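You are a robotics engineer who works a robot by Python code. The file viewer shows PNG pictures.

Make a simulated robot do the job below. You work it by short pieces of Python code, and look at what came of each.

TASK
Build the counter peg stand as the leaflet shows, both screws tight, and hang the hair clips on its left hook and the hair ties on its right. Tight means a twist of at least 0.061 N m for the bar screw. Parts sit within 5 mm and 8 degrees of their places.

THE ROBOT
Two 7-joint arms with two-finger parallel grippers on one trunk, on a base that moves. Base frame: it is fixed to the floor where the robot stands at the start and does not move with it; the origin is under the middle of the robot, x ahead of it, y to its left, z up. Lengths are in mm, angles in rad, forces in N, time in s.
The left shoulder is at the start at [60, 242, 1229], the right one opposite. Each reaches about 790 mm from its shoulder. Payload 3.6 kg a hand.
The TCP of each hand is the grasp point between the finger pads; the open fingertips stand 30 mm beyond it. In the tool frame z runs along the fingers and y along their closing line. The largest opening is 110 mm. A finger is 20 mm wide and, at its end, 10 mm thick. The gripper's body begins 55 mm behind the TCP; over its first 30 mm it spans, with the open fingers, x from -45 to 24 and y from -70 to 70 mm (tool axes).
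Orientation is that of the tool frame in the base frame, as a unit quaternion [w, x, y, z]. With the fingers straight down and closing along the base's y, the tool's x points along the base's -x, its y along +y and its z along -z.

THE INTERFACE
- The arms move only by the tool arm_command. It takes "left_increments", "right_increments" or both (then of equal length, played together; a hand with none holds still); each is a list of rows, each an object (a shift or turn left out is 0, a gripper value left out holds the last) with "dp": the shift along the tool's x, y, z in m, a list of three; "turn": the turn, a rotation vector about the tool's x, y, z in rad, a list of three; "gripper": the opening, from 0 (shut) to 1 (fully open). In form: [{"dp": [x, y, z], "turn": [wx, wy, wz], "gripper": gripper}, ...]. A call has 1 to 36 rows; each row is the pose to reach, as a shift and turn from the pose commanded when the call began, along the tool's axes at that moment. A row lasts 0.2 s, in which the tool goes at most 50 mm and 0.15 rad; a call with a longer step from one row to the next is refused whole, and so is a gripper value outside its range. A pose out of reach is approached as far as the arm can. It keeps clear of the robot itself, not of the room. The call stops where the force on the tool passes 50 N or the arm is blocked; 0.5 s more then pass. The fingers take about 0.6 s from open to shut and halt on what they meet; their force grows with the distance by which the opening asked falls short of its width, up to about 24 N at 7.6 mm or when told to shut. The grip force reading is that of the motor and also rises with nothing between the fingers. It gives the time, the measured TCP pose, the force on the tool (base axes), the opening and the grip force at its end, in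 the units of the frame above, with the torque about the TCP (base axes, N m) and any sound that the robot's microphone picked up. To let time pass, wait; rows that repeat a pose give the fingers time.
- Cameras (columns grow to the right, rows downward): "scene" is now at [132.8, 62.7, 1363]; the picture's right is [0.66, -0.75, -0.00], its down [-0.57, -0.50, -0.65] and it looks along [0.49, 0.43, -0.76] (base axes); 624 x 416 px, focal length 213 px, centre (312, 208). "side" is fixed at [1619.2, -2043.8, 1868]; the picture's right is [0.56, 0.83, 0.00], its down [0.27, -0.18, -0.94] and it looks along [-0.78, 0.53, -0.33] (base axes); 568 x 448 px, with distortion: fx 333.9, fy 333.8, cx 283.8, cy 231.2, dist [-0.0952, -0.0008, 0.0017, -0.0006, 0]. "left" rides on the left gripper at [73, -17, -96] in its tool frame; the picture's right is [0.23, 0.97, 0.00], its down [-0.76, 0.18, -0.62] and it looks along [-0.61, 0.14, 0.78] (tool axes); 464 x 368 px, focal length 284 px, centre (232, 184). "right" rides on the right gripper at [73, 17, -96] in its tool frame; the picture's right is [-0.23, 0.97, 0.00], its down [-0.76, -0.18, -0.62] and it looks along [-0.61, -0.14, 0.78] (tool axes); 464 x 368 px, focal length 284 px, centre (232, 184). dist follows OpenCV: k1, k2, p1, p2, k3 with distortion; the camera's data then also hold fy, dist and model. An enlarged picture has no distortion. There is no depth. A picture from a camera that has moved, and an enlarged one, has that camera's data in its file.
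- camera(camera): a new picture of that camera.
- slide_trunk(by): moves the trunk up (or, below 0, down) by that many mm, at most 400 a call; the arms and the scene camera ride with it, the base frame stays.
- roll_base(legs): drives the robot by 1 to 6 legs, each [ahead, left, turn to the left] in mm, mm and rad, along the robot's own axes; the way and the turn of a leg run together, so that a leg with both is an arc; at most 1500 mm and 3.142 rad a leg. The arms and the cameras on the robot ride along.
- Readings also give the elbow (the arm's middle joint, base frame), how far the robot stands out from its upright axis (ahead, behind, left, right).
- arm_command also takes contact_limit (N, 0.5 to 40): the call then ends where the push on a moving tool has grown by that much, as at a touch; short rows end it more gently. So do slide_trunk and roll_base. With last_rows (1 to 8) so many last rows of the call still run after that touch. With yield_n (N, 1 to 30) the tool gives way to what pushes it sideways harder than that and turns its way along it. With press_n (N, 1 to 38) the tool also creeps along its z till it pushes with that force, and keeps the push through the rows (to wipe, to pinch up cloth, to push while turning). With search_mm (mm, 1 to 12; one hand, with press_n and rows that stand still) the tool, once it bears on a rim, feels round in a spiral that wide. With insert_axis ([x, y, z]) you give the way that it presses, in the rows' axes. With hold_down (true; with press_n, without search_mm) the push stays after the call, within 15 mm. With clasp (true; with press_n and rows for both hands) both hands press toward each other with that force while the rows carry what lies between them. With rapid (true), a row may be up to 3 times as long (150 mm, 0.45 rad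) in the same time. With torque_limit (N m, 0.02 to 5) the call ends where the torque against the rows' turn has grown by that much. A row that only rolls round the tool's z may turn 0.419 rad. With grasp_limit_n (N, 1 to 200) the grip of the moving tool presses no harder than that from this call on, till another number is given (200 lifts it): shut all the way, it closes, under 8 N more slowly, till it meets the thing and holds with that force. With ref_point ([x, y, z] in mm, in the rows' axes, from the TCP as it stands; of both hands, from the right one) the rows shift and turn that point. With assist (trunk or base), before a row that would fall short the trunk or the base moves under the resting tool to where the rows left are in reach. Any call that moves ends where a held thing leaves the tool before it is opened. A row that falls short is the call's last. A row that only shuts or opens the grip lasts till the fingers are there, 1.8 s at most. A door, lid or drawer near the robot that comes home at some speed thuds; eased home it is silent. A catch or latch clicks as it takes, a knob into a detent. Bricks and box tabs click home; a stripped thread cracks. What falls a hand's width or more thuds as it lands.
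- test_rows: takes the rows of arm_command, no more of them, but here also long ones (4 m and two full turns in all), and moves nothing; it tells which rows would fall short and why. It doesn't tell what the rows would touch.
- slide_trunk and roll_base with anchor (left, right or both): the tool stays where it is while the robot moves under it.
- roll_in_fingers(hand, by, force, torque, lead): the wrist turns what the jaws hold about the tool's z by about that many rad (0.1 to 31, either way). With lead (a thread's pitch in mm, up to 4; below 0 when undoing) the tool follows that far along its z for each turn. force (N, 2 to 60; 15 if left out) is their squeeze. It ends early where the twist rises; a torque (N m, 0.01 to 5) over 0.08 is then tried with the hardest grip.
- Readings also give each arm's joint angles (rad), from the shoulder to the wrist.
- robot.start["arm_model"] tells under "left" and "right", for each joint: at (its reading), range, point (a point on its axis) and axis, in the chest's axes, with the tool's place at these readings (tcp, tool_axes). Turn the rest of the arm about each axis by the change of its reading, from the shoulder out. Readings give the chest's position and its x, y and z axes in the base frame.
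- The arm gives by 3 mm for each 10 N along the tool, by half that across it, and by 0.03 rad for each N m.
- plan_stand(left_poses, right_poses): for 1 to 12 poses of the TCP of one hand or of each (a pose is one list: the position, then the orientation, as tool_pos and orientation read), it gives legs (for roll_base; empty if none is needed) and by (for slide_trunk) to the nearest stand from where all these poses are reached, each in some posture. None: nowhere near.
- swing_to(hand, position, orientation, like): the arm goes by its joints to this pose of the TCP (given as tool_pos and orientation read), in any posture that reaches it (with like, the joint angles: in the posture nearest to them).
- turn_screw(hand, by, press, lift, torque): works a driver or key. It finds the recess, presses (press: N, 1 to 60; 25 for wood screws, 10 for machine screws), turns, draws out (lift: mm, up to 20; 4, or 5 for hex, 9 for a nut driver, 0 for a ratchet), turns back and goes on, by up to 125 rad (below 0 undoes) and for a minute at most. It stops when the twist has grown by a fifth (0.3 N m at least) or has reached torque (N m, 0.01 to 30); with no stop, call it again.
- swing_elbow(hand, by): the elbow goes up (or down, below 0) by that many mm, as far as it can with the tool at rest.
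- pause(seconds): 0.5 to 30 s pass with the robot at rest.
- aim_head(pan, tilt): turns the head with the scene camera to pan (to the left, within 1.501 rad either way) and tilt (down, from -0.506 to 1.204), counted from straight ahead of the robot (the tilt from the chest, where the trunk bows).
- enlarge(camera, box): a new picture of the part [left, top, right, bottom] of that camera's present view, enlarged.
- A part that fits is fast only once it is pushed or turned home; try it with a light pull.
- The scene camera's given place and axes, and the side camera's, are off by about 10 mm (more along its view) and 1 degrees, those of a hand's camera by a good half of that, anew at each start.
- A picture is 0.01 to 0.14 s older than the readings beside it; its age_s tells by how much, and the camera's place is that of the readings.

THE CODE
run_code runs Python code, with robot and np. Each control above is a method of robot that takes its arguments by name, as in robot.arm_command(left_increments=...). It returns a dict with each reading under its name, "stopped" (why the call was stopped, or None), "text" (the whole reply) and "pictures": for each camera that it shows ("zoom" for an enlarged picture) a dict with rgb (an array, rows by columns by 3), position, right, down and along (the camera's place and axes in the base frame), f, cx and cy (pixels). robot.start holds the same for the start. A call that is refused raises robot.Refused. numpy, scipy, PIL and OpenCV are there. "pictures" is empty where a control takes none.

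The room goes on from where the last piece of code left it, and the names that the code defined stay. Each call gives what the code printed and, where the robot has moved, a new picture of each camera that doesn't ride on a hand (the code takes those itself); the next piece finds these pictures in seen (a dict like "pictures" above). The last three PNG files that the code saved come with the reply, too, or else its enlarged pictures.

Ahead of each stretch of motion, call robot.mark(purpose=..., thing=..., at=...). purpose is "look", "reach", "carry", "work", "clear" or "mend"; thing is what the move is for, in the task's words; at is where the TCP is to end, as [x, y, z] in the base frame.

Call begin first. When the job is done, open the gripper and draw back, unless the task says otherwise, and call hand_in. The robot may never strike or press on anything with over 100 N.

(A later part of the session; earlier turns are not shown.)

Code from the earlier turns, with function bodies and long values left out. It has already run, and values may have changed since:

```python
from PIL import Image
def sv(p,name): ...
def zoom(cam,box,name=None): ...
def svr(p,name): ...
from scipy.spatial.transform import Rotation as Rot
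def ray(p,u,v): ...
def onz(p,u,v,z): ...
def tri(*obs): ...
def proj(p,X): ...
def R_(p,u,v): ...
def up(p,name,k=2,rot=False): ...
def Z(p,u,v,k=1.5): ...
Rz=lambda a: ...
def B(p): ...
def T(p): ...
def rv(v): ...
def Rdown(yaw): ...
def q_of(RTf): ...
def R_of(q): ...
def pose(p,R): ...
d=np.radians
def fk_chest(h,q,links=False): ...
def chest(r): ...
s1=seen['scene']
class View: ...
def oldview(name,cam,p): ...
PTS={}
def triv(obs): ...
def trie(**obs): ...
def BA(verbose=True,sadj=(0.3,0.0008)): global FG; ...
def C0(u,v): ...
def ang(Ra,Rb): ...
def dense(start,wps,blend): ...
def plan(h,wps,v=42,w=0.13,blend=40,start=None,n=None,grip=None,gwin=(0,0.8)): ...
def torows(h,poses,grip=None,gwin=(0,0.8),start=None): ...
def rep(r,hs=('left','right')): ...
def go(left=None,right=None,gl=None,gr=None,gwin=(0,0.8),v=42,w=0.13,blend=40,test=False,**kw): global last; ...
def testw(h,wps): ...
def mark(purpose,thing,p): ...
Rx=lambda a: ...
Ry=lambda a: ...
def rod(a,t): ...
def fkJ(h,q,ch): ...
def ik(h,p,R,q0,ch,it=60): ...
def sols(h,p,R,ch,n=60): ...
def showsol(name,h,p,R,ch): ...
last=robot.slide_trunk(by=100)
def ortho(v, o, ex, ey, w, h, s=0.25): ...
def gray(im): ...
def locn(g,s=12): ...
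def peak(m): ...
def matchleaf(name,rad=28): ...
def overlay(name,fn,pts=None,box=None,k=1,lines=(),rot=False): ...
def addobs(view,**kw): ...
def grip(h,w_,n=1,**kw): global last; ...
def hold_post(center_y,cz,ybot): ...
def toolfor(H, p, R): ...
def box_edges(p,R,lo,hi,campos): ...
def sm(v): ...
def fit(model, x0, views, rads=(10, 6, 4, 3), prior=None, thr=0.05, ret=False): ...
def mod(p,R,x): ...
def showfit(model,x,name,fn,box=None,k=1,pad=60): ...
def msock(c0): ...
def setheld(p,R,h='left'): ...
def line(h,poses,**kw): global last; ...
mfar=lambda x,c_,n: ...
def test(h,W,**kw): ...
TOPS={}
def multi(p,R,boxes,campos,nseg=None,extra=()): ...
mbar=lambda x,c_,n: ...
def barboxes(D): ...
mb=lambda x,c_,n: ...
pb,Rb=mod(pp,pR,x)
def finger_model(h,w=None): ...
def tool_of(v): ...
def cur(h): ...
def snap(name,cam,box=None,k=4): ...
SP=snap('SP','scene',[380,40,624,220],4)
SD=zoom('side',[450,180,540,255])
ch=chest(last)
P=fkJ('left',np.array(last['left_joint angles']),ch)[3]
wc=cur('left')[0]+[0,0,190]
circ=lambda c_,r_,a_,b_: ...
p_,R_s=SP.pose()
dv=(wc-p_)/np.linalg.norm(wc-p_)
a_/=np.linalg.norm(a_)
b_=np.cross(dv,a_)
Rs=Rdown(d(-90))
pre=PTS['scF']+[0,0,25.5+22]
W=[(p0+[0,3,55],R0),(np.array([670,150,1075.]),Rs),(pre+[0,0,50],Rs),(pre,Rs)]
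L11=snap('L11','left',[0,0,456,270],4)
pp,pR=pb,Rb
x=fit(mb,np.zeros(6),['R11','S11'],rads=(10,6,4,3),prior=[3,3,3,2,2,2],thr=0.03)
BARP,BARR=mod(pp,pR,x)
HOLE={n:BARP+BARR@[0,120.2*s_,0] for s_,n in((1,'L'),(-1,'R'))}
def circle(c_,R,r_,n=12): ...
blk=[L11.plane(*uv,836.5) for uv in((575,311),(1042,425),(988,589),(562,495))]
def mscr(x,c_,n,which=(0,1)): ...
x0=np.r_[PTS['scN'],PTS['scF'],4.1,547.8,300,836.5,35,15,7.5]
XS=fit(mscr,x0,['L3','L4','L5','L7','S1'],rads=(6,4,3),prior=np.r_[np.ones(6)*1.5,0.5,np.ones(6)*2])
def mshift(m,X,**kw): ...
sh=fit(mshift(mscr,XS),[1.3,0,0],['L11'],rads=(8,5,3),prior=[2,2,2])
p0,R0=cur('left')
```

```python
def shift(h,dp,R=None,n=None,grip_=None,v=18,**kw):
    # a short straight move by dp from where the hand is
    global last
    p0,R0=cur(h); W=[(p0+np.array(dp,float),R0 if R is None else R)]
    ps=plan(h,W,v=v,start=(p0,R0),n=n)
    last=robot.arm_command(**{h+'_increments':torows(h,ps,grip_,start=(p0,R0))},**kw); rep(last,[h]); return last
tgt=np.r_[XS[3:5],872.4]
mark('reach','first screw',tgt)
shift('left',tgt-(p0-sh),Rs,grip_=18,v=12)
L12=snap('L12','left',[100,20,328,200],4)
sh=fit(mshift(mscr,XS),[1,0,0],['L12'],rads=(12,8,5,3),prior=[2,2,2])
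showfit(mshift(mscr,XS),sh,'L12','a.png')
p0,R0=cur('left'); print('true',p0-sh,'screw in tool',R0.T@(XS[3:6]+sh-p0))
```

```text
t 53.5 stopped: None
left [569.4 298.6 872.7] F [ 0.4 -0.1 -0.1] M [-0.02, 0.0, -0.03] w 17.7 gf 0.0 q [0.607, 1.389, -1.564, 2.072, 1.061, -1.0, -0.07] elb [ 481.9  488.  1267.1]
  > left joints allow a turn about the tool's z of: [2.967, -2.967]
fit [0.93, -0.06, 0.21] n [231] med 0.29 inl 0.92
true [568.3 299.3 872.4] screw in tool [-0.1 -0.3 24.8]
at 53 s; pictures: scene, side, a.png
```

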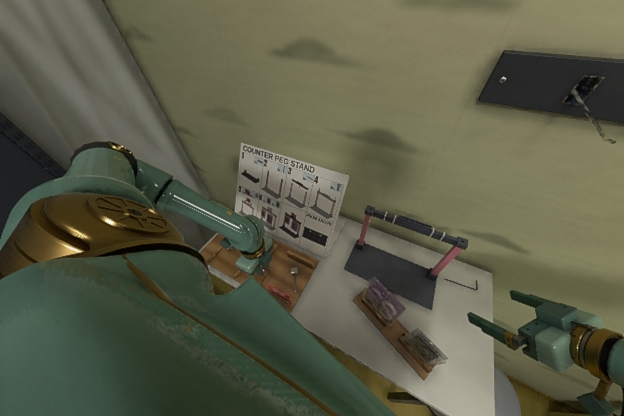

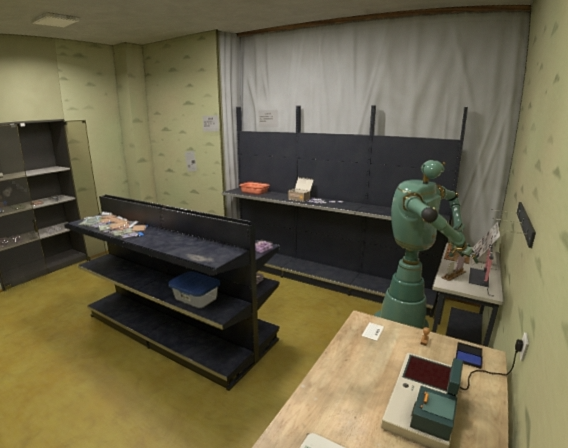

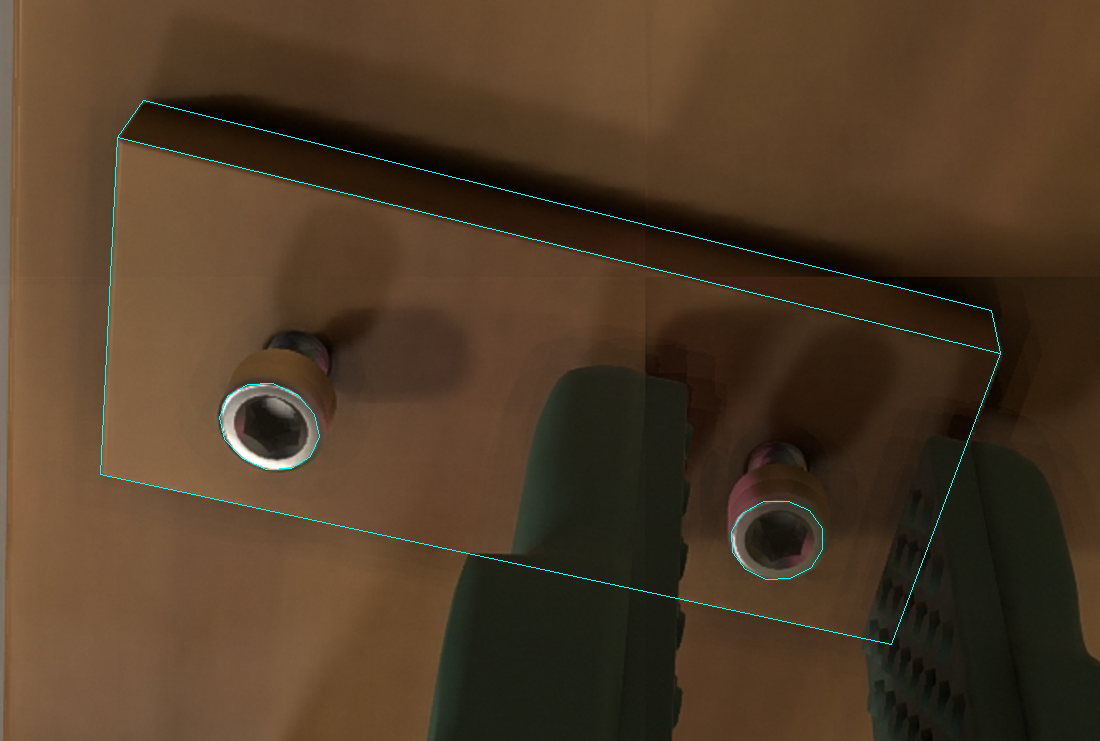

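```python
grip('left',0)
L13=snap('L13','left',[180,90,296,182],4)
p0,R0=cur('left')
hov=HOLE['R']+[0,0,51]
W=[(p0+[0,0,90],R0),(np.array([660,130,1075.]),Rs),(np.array([765,-175,1090.]),Rs),(hov,Rs)]
ps=test('left',W,blend=45)
mark('carry','first screw',hov)
go(left=W,blend=45)
L14=snap('L14','left',[120,20,348,200],4); R14=snap('R14','right',[170,175,247,236],6); S14=snap('S14','scene',[430,200,534,269],6)
overlay('L14','a.png',HOLE); overlay('R14','b.png',HOLE,k=2); overlay('S14','c.png',HOLE,k=2)
```

```text
t 54.0 stopped: None
left [567.8 298.9 871.1] F [ 0.6 -0.3 -0.1] M [-0.01, 0.02, -0.01] w 7.1 gf 24.5 q [0.609, 1.382, -1.564, 2.072, 1.065, -1.018, -0.061] elb [ 480.5  484.9 1263.8]
  > left joints allow a turn about the tool's z of: [2.967, -2.967]
18 every row is in reach
t 58.2 stopped: None
left [ 794.8 -197.6 1090.5] F [ 0.5 -0.9  0.4] M [0.0, 0.02, 0.0] w 7.1 gf 24.1 q [1.424, -0.246, -1.314, 0.545, 1.822, -1.895, 0.056] elb [ 618.1   34.6 1291.6]
  > left joints allow a turn about the tool's z of: [2.967, -2.967]
  err [-0.8  0.   3. ] [-0.2, -0.21, -0.06]
at 58 s; pictures: scene, side, a.png, b.png, c.png
```

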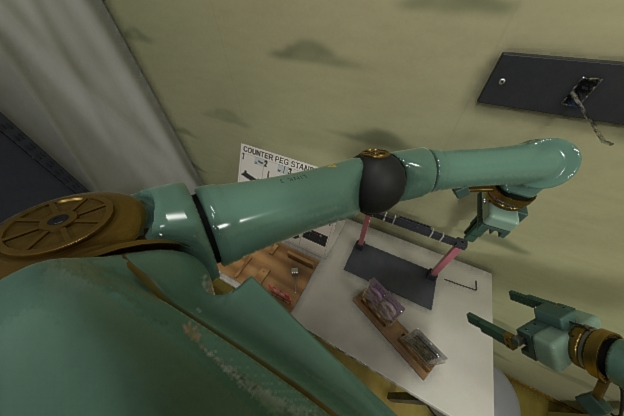

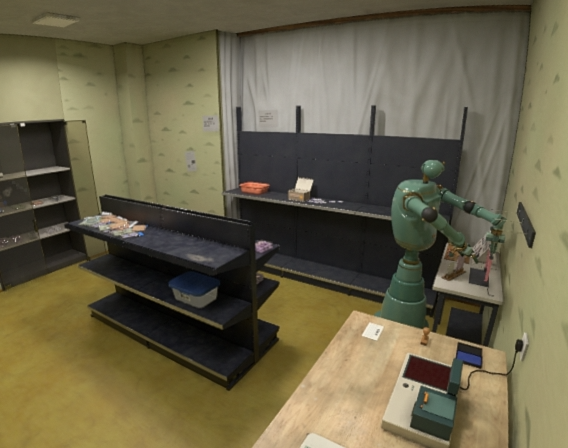

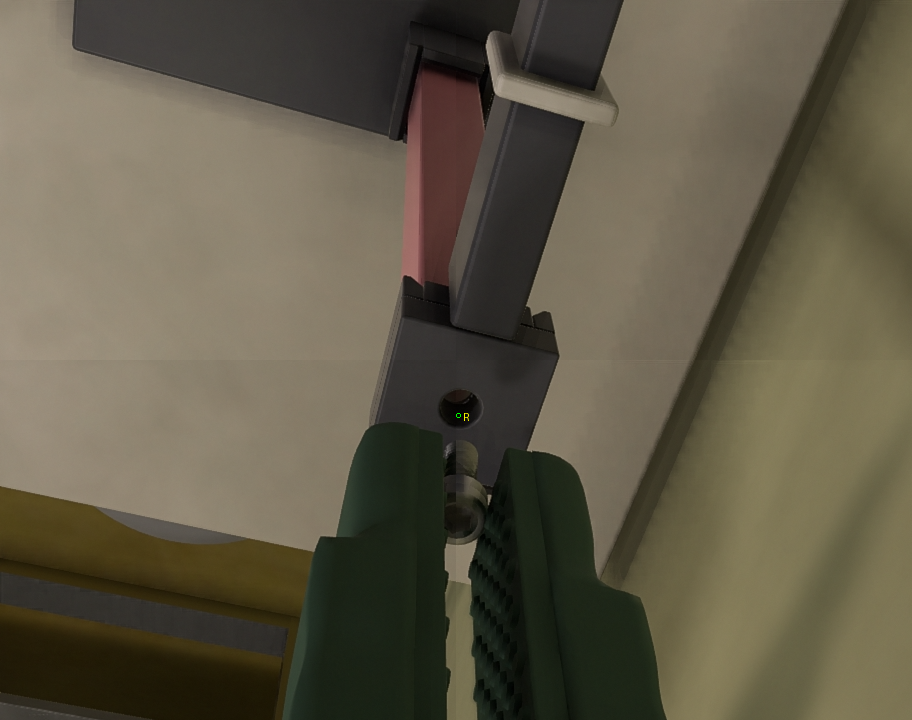

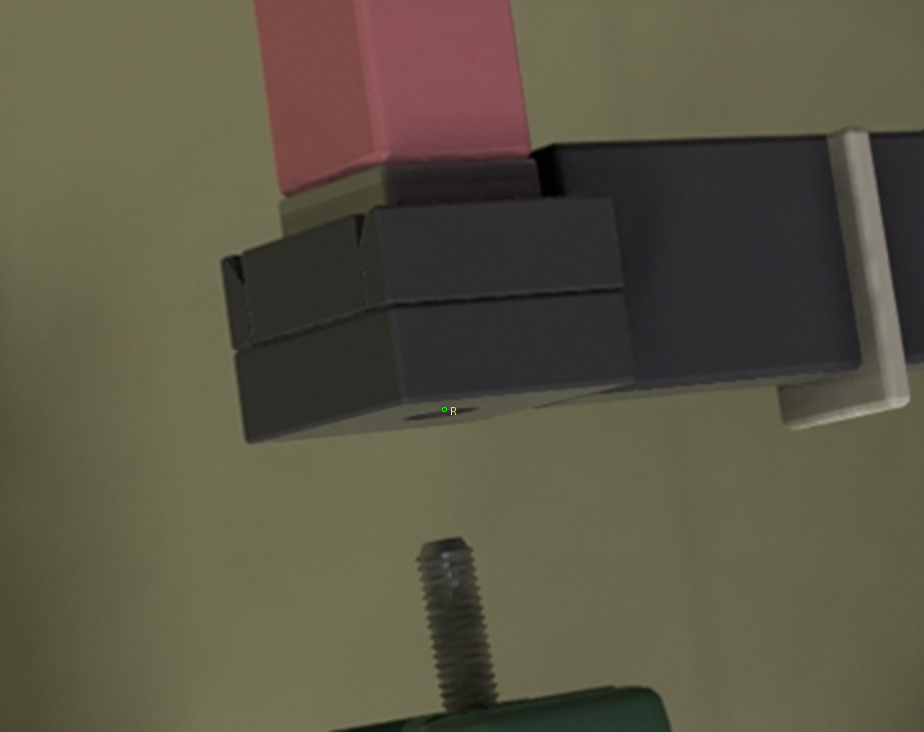

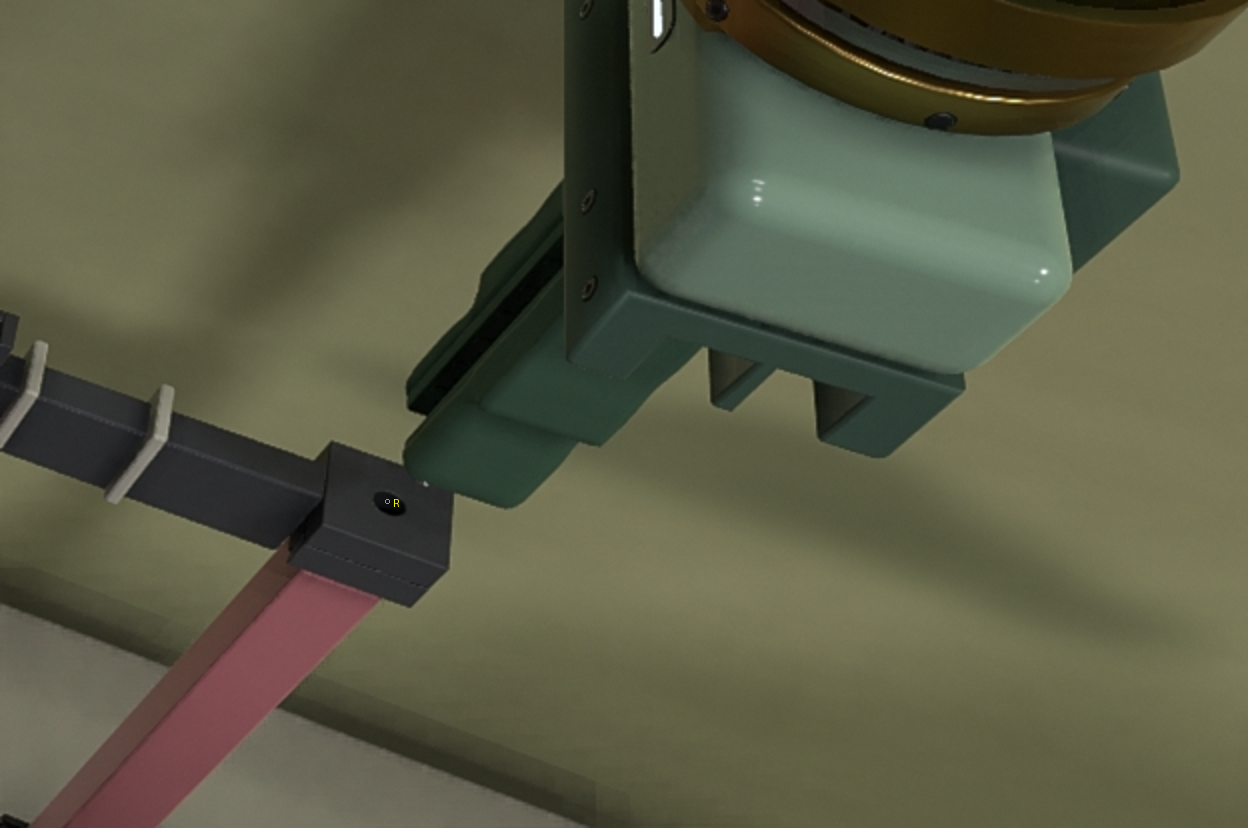

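```python
def onplane(v,uv,p,n):
    o,dv=v.ray(*uv); return o+dv*((p-o)@n)/(dv@n)
p0,R0=cur('left')
hole,e=trie(R14=(219.75,206.25),L14=(460.5,408.5)); print(hole,e)
tip=onplane(R14,(221.3,270.3),p0,R0[:,1]); s2=onplane(R14,(234.8,352.3),p0,R0[:,1])
print('tip',tip,'in tool',R0.T@(tip-p0),R0.T@(s2-p0),'tip-hole',tip-hole)
for z in(24.8,25.5,26): print('head',R0.T@(onplane(L14,(463,521),p0+z*R0[:,2],R0[:,2])-p0))
pp,pR=BARP,BARR
x=fit(mb,np.zeros(6),['L14','R14','S14'],rads=(10,6,4,3),prior=[1,1,1,.1,.1,.1],thr=0.03)
xl=fit(mb,np.zeros(6),['L14'],rads=(10,6,4,3),prior=[1,1,1,.01,.01,.01],thr=0.03)
xr=fit(mb,np.zeros(6),['R14'],rads=(10,6,4,3),prior=[1,1,1,.01,.01,.01],thr=0.03)
Image.fromarray(np.hstack([L13.img,L14.img[280:648,240:704]])).resize((1856,736),Image.BICUBIC).save('a.png')
```

```text
[ 795.6 -197.5 1035.8] [0.7, 0.7]
tip [ 794.5 -200.5 1046.8] in tool [-2.3  0.  43. ] [-2.  -0.  29.4] tip-hole [-1.1 -3.  11. ]
head [-0.3  0.8 24.8]
head [-0.7  0.9 25.5]
head [-1.  1. 26.]
fit [0.01, -0.71, 0.06, -0.01, 0.3, -0.06] n [215, 208, 132] med 0.76 inl 0.72
fit [-0.34, 2.23, 2.12, 0.0, -0.0, -0.0] n [256] med 0.52 inl 0.85
fit [-0.59, -1.04, 0.21, -0.0, -0.0, -0.0] n [202] med 0.74 inl 0.87
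at 58 s; pictures: a.png
```

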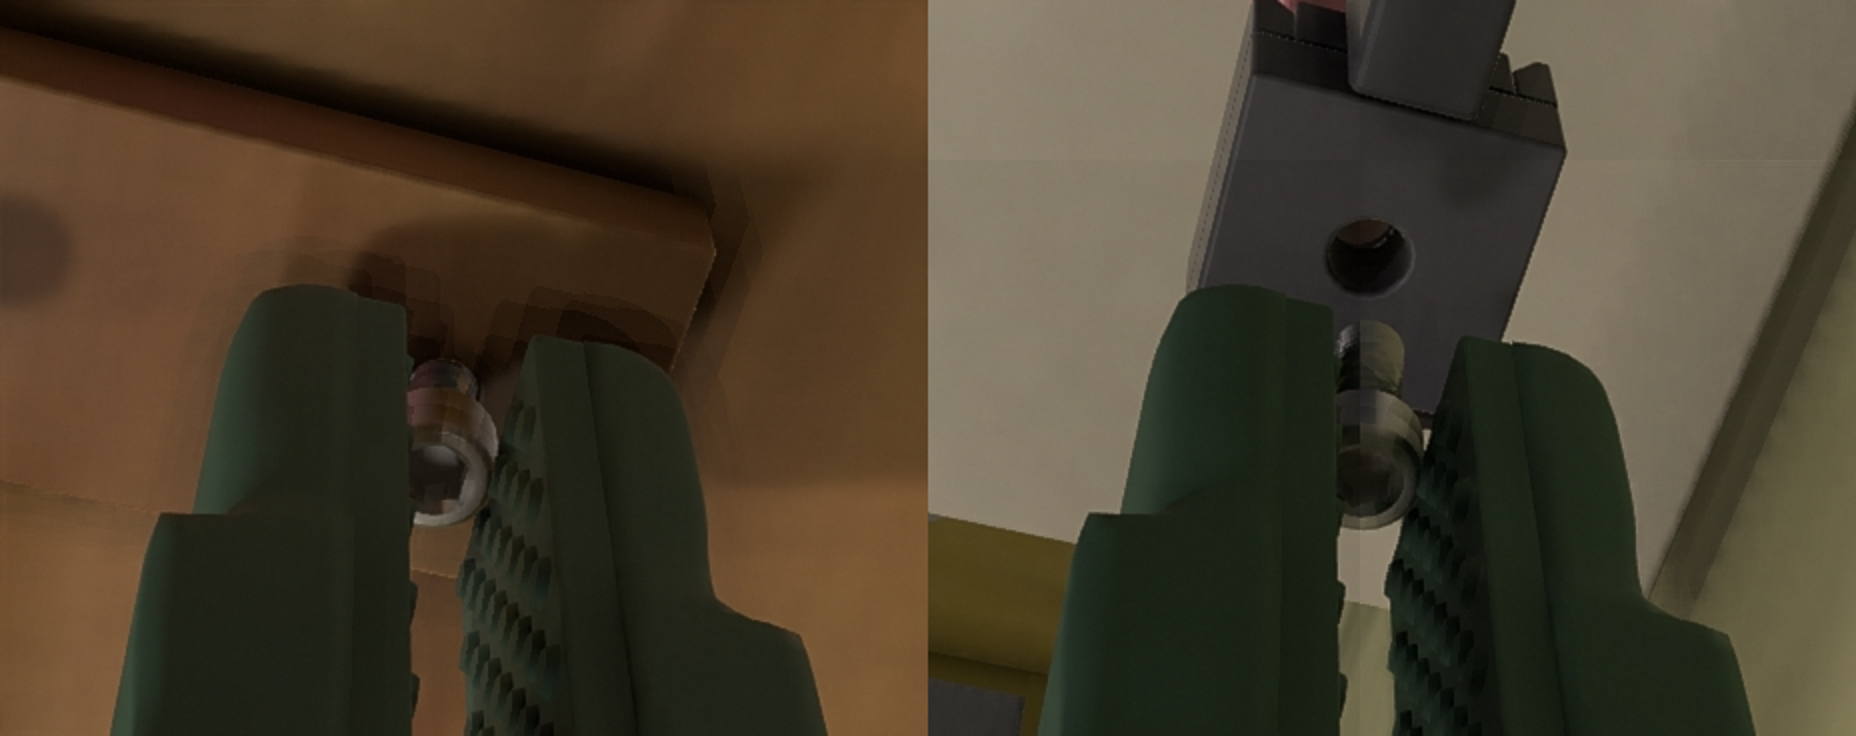

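```python
mark('carry','first screw',p0+[0,2.3,-8.5])
shift('left',[-0.1,2.3,-8.5],Rs,v=5)
L15=snap('L15','left',[190,90,267,151],6); R15=snap('R15','right',[170,175,247,236],6)
overlay('L15','a.png',{},k=2); overlay('R15','b.png',{},k=2)
```

```text
t 59.2 stopped: None
left [ 793.6 -197.9 1081.6] F [-0.3 -0.4 -0.4] M [0.0, 0.02, 0.01] w 7.1 gf 23.7 q [1.408, -0.237, -1.318, 0.555, 1.81, -1.88, 0.051] elb [ 617.    34.9 1286.6]
  > left joints allow a turn about the tool's z of: [2.967, -2.967]
at 59 s; pictures: scene, side, a.png, b.png
```

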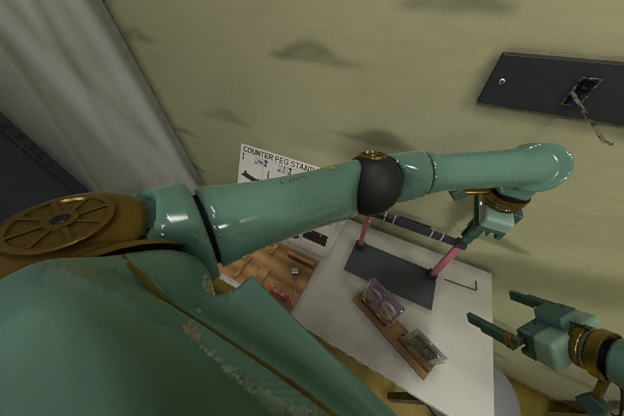

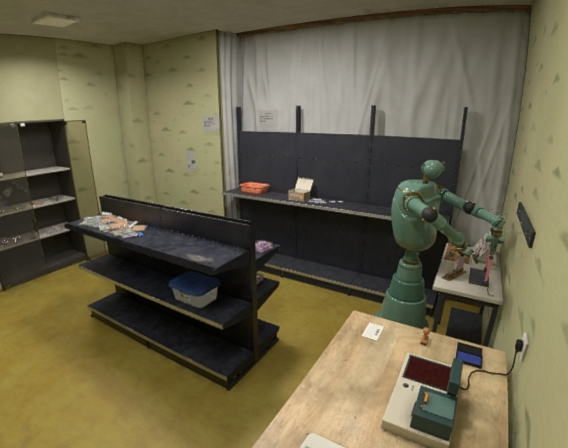

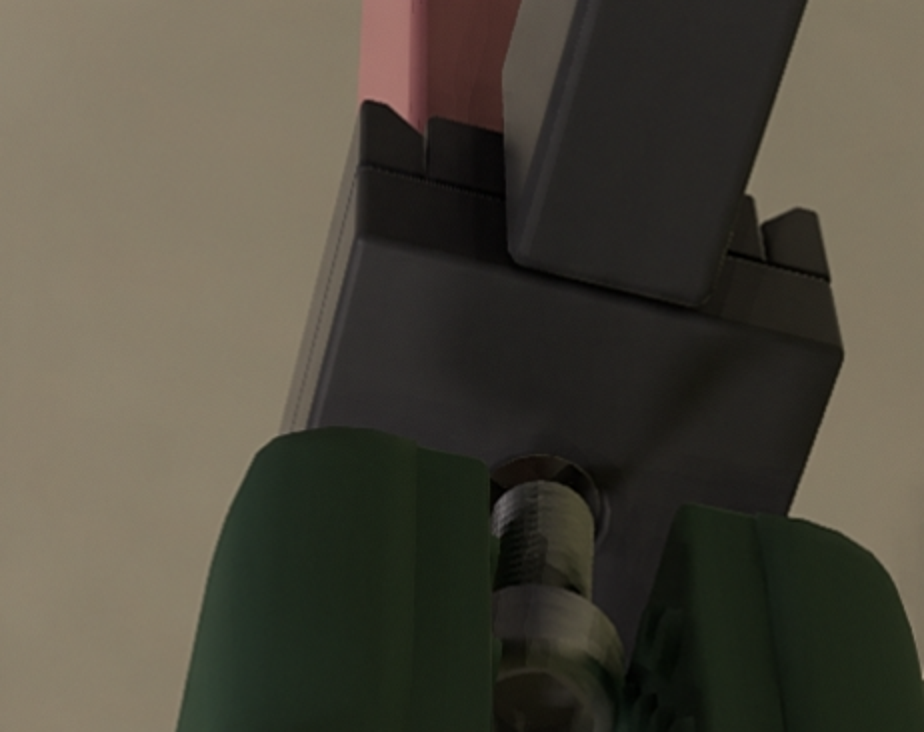

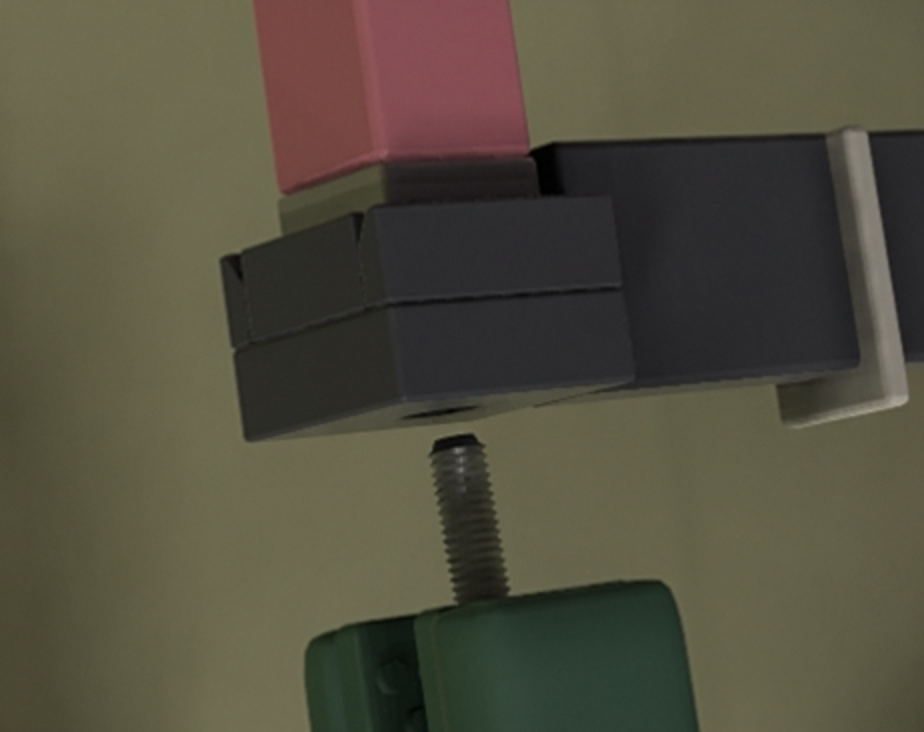

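```python
p0,R0=cur('left')
poses=[(p0+np.array([0.3,-0.7,-z]),R0) for z in(1,2.5,4,6,8,9.5,10.5,11.5,12.5)]
mark('carry','first screw',poses[-1][0])
line('left',poses,contact_limit=3)
print(cur('left')[0]-p0)
L16=snap('L16','left',[190,90,267,151],6); R16=snap('R16','right',[170,175,247,236],6)
overlay('L16','a.png',{},k=2); overlay('R16','b.png',{},k=2)
```

```text
t 61.5 stopped: None
left [ 792.5 -196.8 1070.1] F [-0.2 -0.2 -0.2] M [0.02, 0.01, 0.0] w 7.0 gf 24.3 q [1.391, -0.257, -1.323, 0.511, 1.782, -1.843, 0.014] elb [ 614.1   31.7 1284.6]
  > left joints allow a turn about the tool's z of: [2.967, -2.967]
[  0.   -0.6 -11.9]
at 62 s; pictures: scene, side, a.png, b.png
```

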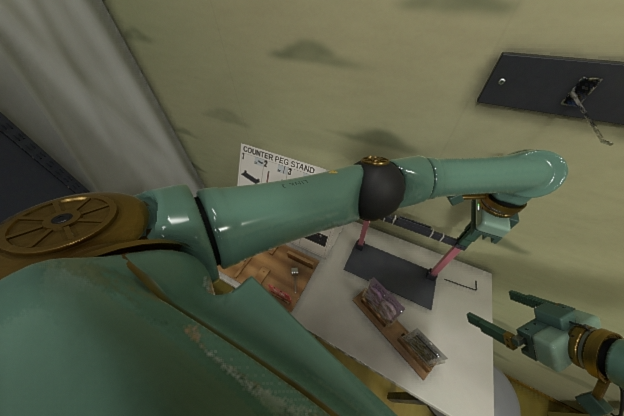

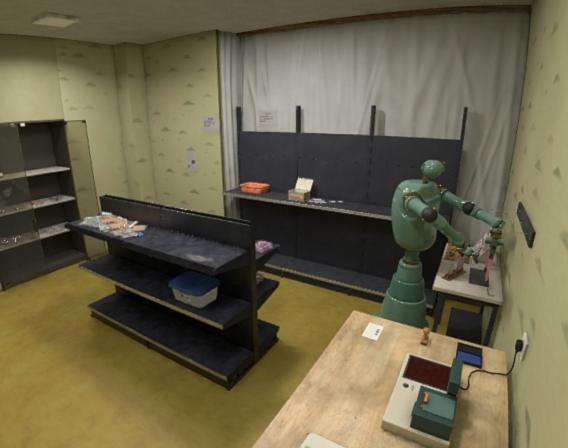

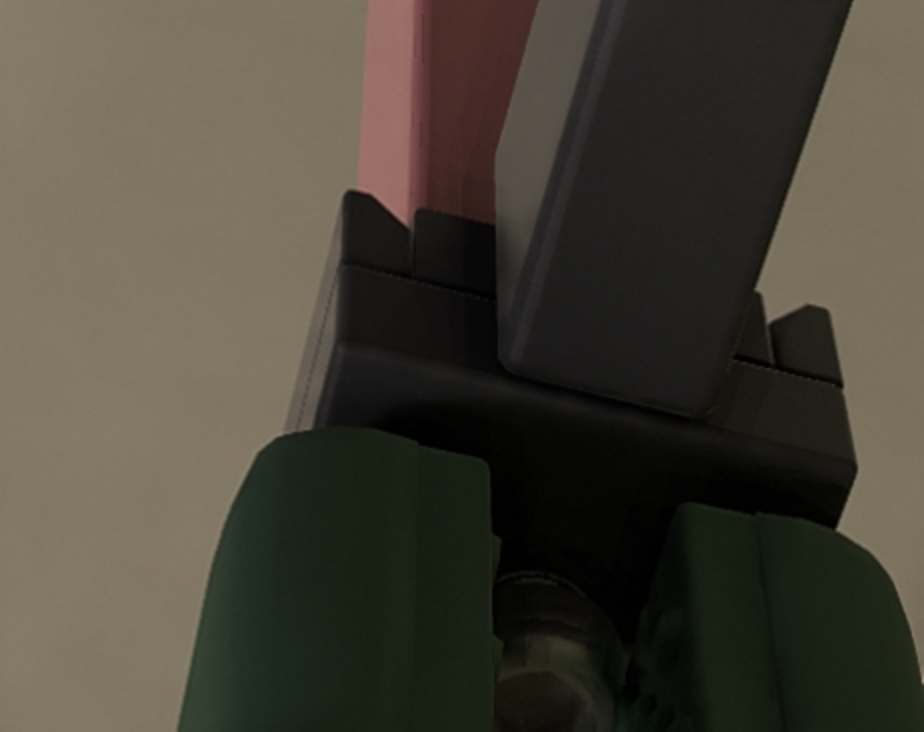

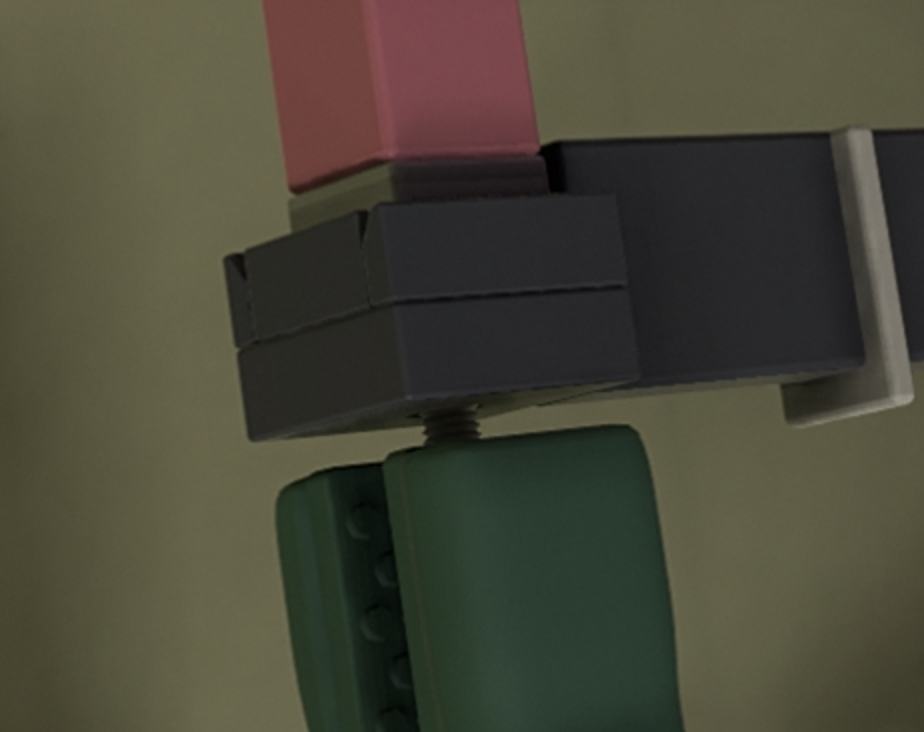

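```python
p0,R0=cur('left')
mark('work','first screw',p0+[0,0,-1.6])
last=robot.roll_in_fingers(hand='left',by=12.6,force=15,lead=0.8); rep(last,['left'])
p1,R1_=cur('left'); print(p1-p0,np.degrees(Rot.from_matrix(R1_@R0.T).as_rotvec()))
L17=snap('L17','left',[190,100,267,161],6); R17=snap('R17','right',[170,175,247,236],6)
overlay('L17','a.png',{},k=2); overlay('R17','b.png',{},k=2)
```

```text
t 104.8 stopped: None
left [ 795.2 -197.6 1067.6] F [-0.5  0.8  0.8] M [-0.0, -0.03, 0.0] w 14.0 gf 0.1 q [1.211, -0.4, -0.435, 0.499, 0.955, -2.068, -0.105] elb [ 591.4   10.1 1253.1]
  > fingers rolled: 12.601
  > strokes: 6
[ 2.   0.2 -1.8] [-0.1  0.2 -2.6]
at 105 s; pictures: scene, side, a.png, b.png
```

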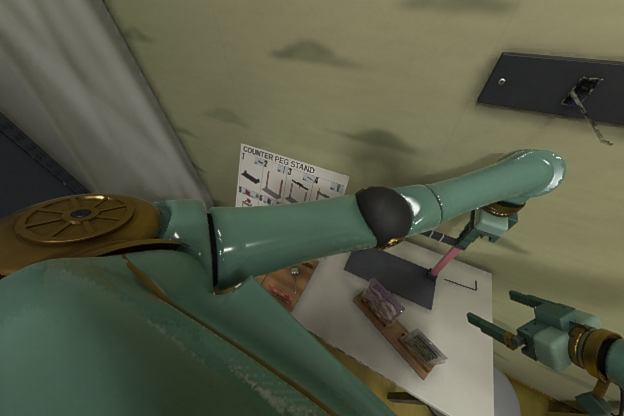

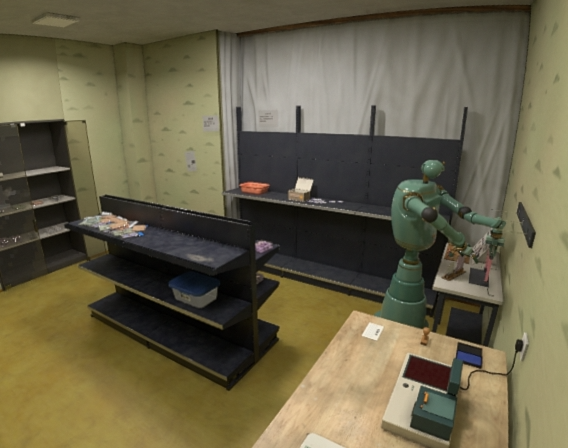

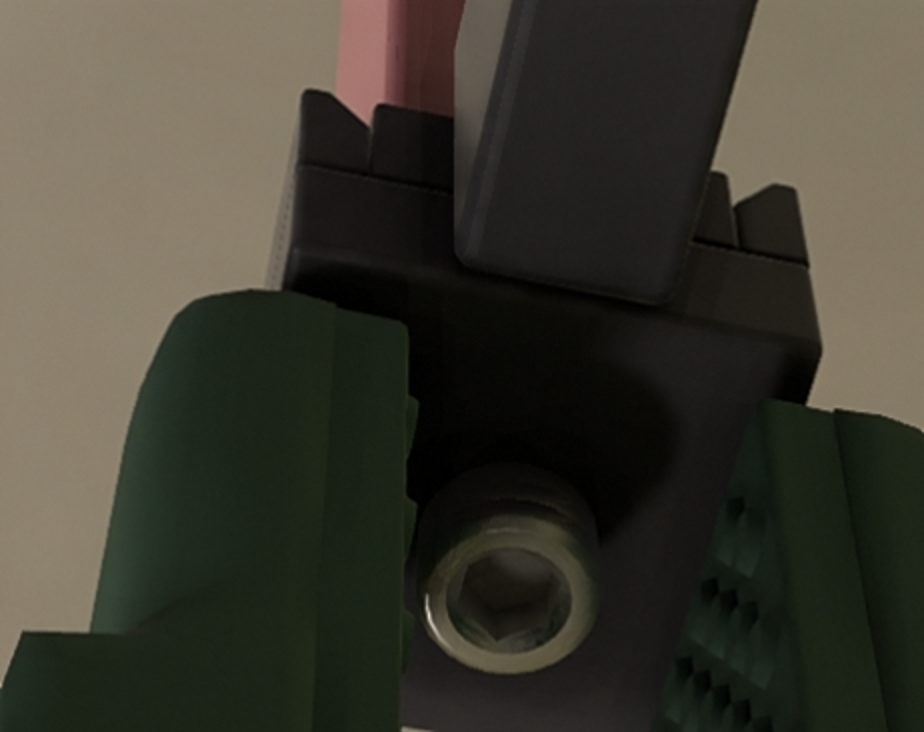

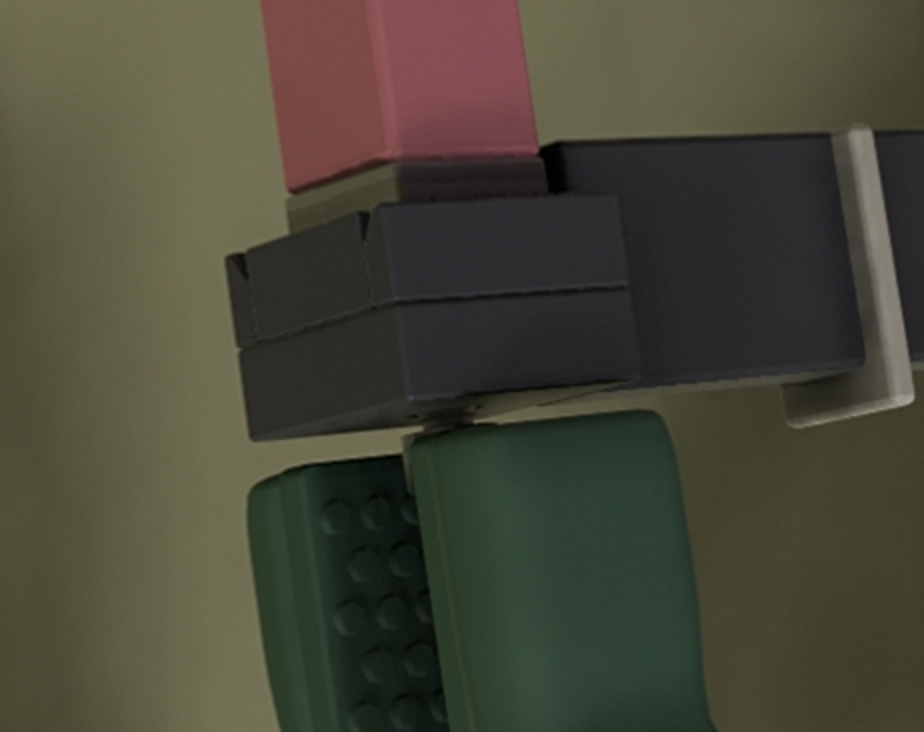

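```python
p0,R0=cur('left')
for z in(24.8,25.5,26.2): print('head',R0.T@(onplane(L17,(254.8,298.3),p0+z*R0[:,2],R0[:,2])-p0))
xl=fit(mb,np.zeros(6),['L17'],rads=(20,10,6,4,3),prior=[2,2,2,.01,.01,.01],thr=0.03)
print('hole in tool',R0.T@(HOLE['R']+xl[:3]-p0))
print(last['text'])
```

```text
head [-0.3 -1.  24.8]
head [-0.8 -0.9 25.5]
head [-1.2 -0.8 26.2]
fit [-0.94, 0.12, -0.83, -0.0, -0.0, 0.0] n [162] med 0.88 inl 0.72
hole in tool [-0.9 -1.1 32.5]
clock: 104.8
left_tool_pos: [799.4, 180.0, 1067.6]
left_orientation: [0.003, 0.545, 0.838, -0.001]
left_wrist_force: [-0.8, 0.5, 0.8]
left_mean force: [0.09, -0.1, -0.41]
left_wrist_torque: [0.01, -0.03, 0.0]
left_gripper_width: 14.0
left_gripper_force: 0.1
left_joint angles: [1.211, -0.4, -0.435, 0.499, 0.955, -2.068, -0.105]
left_elbow: [524.1, 274.2, 1253.1]
right_tool_pos: [706.9, 40.3, 1037.0]
right_orientation: [0.299, -0.563, 0.737, 0.226]
right_wrist_force: [-0.1, 0.1, -0.1]
right_mean force: [0.14, -0.06, 0.28]
right_wrist_torque: [0.0, 0.03, 0.01]
right_gripper_width: 109.7
right_gripper_force: 0.1
right_joint angles: [1.728, 0.89, -2.302, 1.979, -2.002, 0.218, -3.011]
right_elbow: [591.3, -306.2, 1347.5]
trunk travel left (down, up): [-455.0, 308.0]
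robot x, y, heading: [244.5, 101.5, 0.216]
stands out: [616.0, 296.0, 312.0, 548.0]
chest position: [262.9, 106.3, 1342.2]
chest axes: [[0.9765, 0.2109, -0.045], [-0.2111, 0.9775, 0.0002], [0.044, 0.0093, 0.999]]
head pan, tilt: [0.723, 0.86]
fingers rolled: 12.601
strokes: 6
at 105 s; pictures: none, as the robot has not moved
```

```python
mark('work','first screw',p0+[-1.3,-0.3,-1.6])
shift('left',[-1.3,-0.3,0],n=2)
p0,R0=cur('left')
last=robot.roll_in_fingers(hand='left',by=17,force=15,lead=0.8,torque=0.1); rep(last,['left'])
p1,R1_=cur('left'); print(p1-p0,np.degrees(Rot.from_matrix(R1_@R0.T).as_rotvec()))
L18=snap('L18','left',[190,100,267,161],6); R18=snap('R18','right',[170,175,247,236],6)
overlay('L18','a.png',{},k=2); overlay('R18','b.png',{},k=2)
```

```text
t 105.5 stopped: None
left [ 794.5 -196.4 1067.8] F [ 0.  -0.4  0.2] M [0.0, 0.01, 0.0] w 14.0 gf 0.1 q [1.204, -0.401, -0.433, 0.513, 0.955, -2.077, -0.096] elb [ 589.7    7.8 1254. ]
  > left joints allow a turn about the tool's z of: [2.967, -2.967]
t 156.6 stopped: it turns too hard, or the strokes slip, at about 0.08 N m
left [ 795.7 -195.3 1066.7] F [-0.4  0.3 -0.5] M [0.01, -0.02, 0.01] w 13.9 gf 0.0 q [1.201, -0.41, -0.377, 0.503, 0.901, -2.065, -0.703] elb [ 588.7    8.  1250.7]
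  > fingers rolled: 12.549
  > strokes: 7
  > stopped: it turns too hard, or the strokes slip, at about 0.08 N m
[ 0.5  1.4 -1. ] [ -0.5  -0.1 -33.2]
at 157 s; pictures: scene, side, a.png, b.png
```

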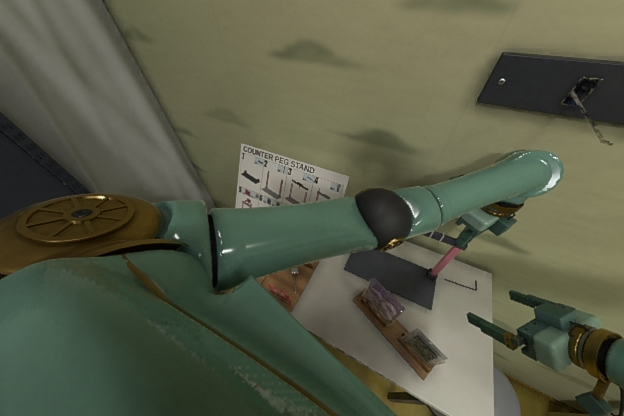

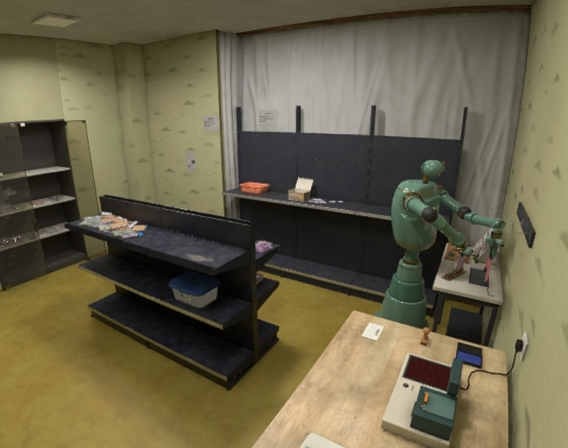

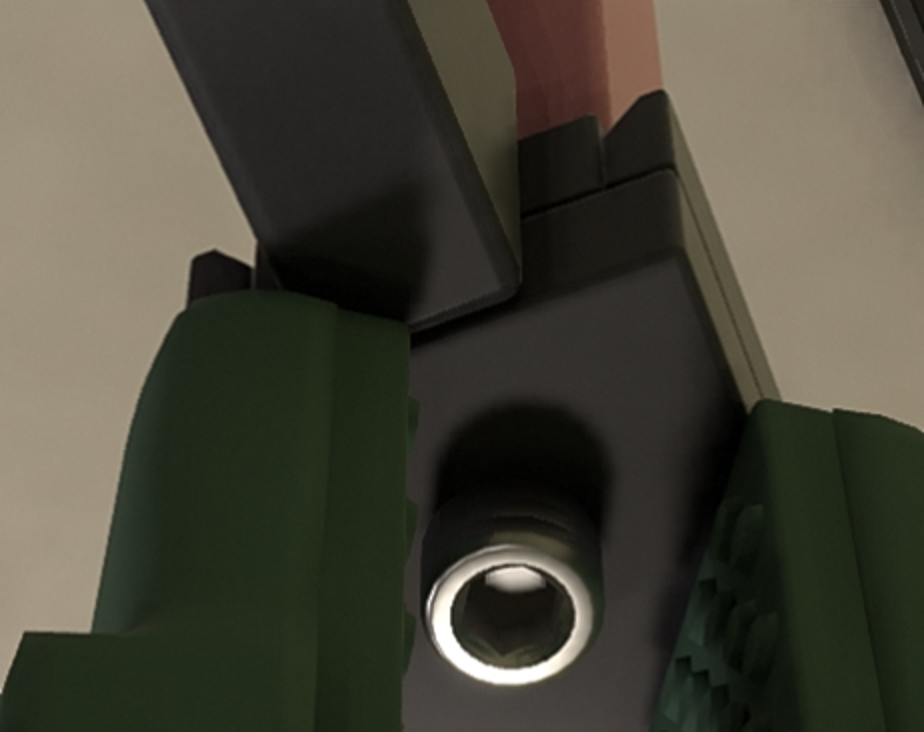

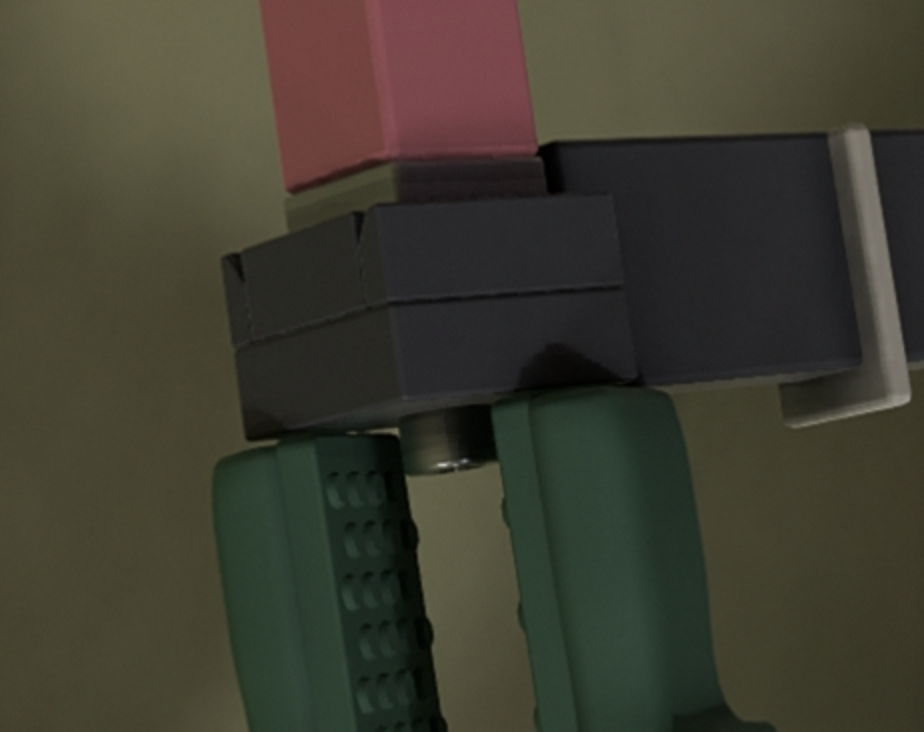

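```python
p0,R0=cur('left')
pre=XS[0:3]+[0,0,25+16]
W=[(p0+[0,0,20],R0),(np.array([745,-150,1090.]),R0),(np.array([640,150,1060.]),Rs),(pre+[0,0,55],Rs),(pre,Rs)]
ps=test('left',W,blend=45)
mark('reach','second screw',pre)
go(left=W,blend=45,gl=18,gwin=(0.3,0.6))
L19=snap('L19','left',[150,20,378,200],4)
sh=fit(mshift(mscr,XS,which=(0,)),[0,0,0],['L19'],rads=(20,12,8,5,3),prior=[2,2,2])
showfit(mshift(mscr,XS,which=(0,)),sh,'L19','a.png')
p0,R0=cur('left'); print('true',p0-sh,'screw in tool',R0.T@(XS[0:3]+sh-p0))
R19=snap('R19','right',[150,90,378,270],4); S19=snap('S19','scene',[330,180,484,300],6)
pp,pR=BARP,BARR
x=fit(mb,np.zeros(6),['R19','S19'],rads=(10,6,4,3),prior=[3,3,3,2,2,2],thr=0.03)
BARP,BARR=mod(pp,pR,x); HOLE={n:BARP+BARR@[0,120.2*s_,0] for s_,n in((1,'L'),(-1,'R'))}; print(HOLE)
overlay('S19','b.png',{},k=1.5)
```

```text
18 every row is in reach
t 160.8 stopped: None
left [526.4 299.2 886.9] F [ 0.4 -0.7 -0.3] M [-0.01, 0.0, -0.01] w 17.9 gf 0.0 q [-0.155, 1.408, -0.843, 2.201, 0.953, -1.087, -0.012] elb [ 442.1  501.4 1266.6]
  > left joints allow a turn about the tool's z of: [2.967, -4.014]
  err [-1.4 -2.1 -2.3] [-0.04, -0.31, 0.02]
fit [0.27, 0.2, -0.11] n [185] med 0.28 inl 0.92
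true [526.1 298.  886.3] screw in tool [ 2.3  1.4 38.9]
fit [-1.69, -0.04, 0.8, 0.01, -0.61, -0.07] n [403, 394] med 0.41 inl 0.91
{'L': array([ 801. ,   42.2, 1036.4]), 'R': array([ 793.3, -198. , 1036.7])}
at 161 s; pictures: scene, side, a.png, b.png
```

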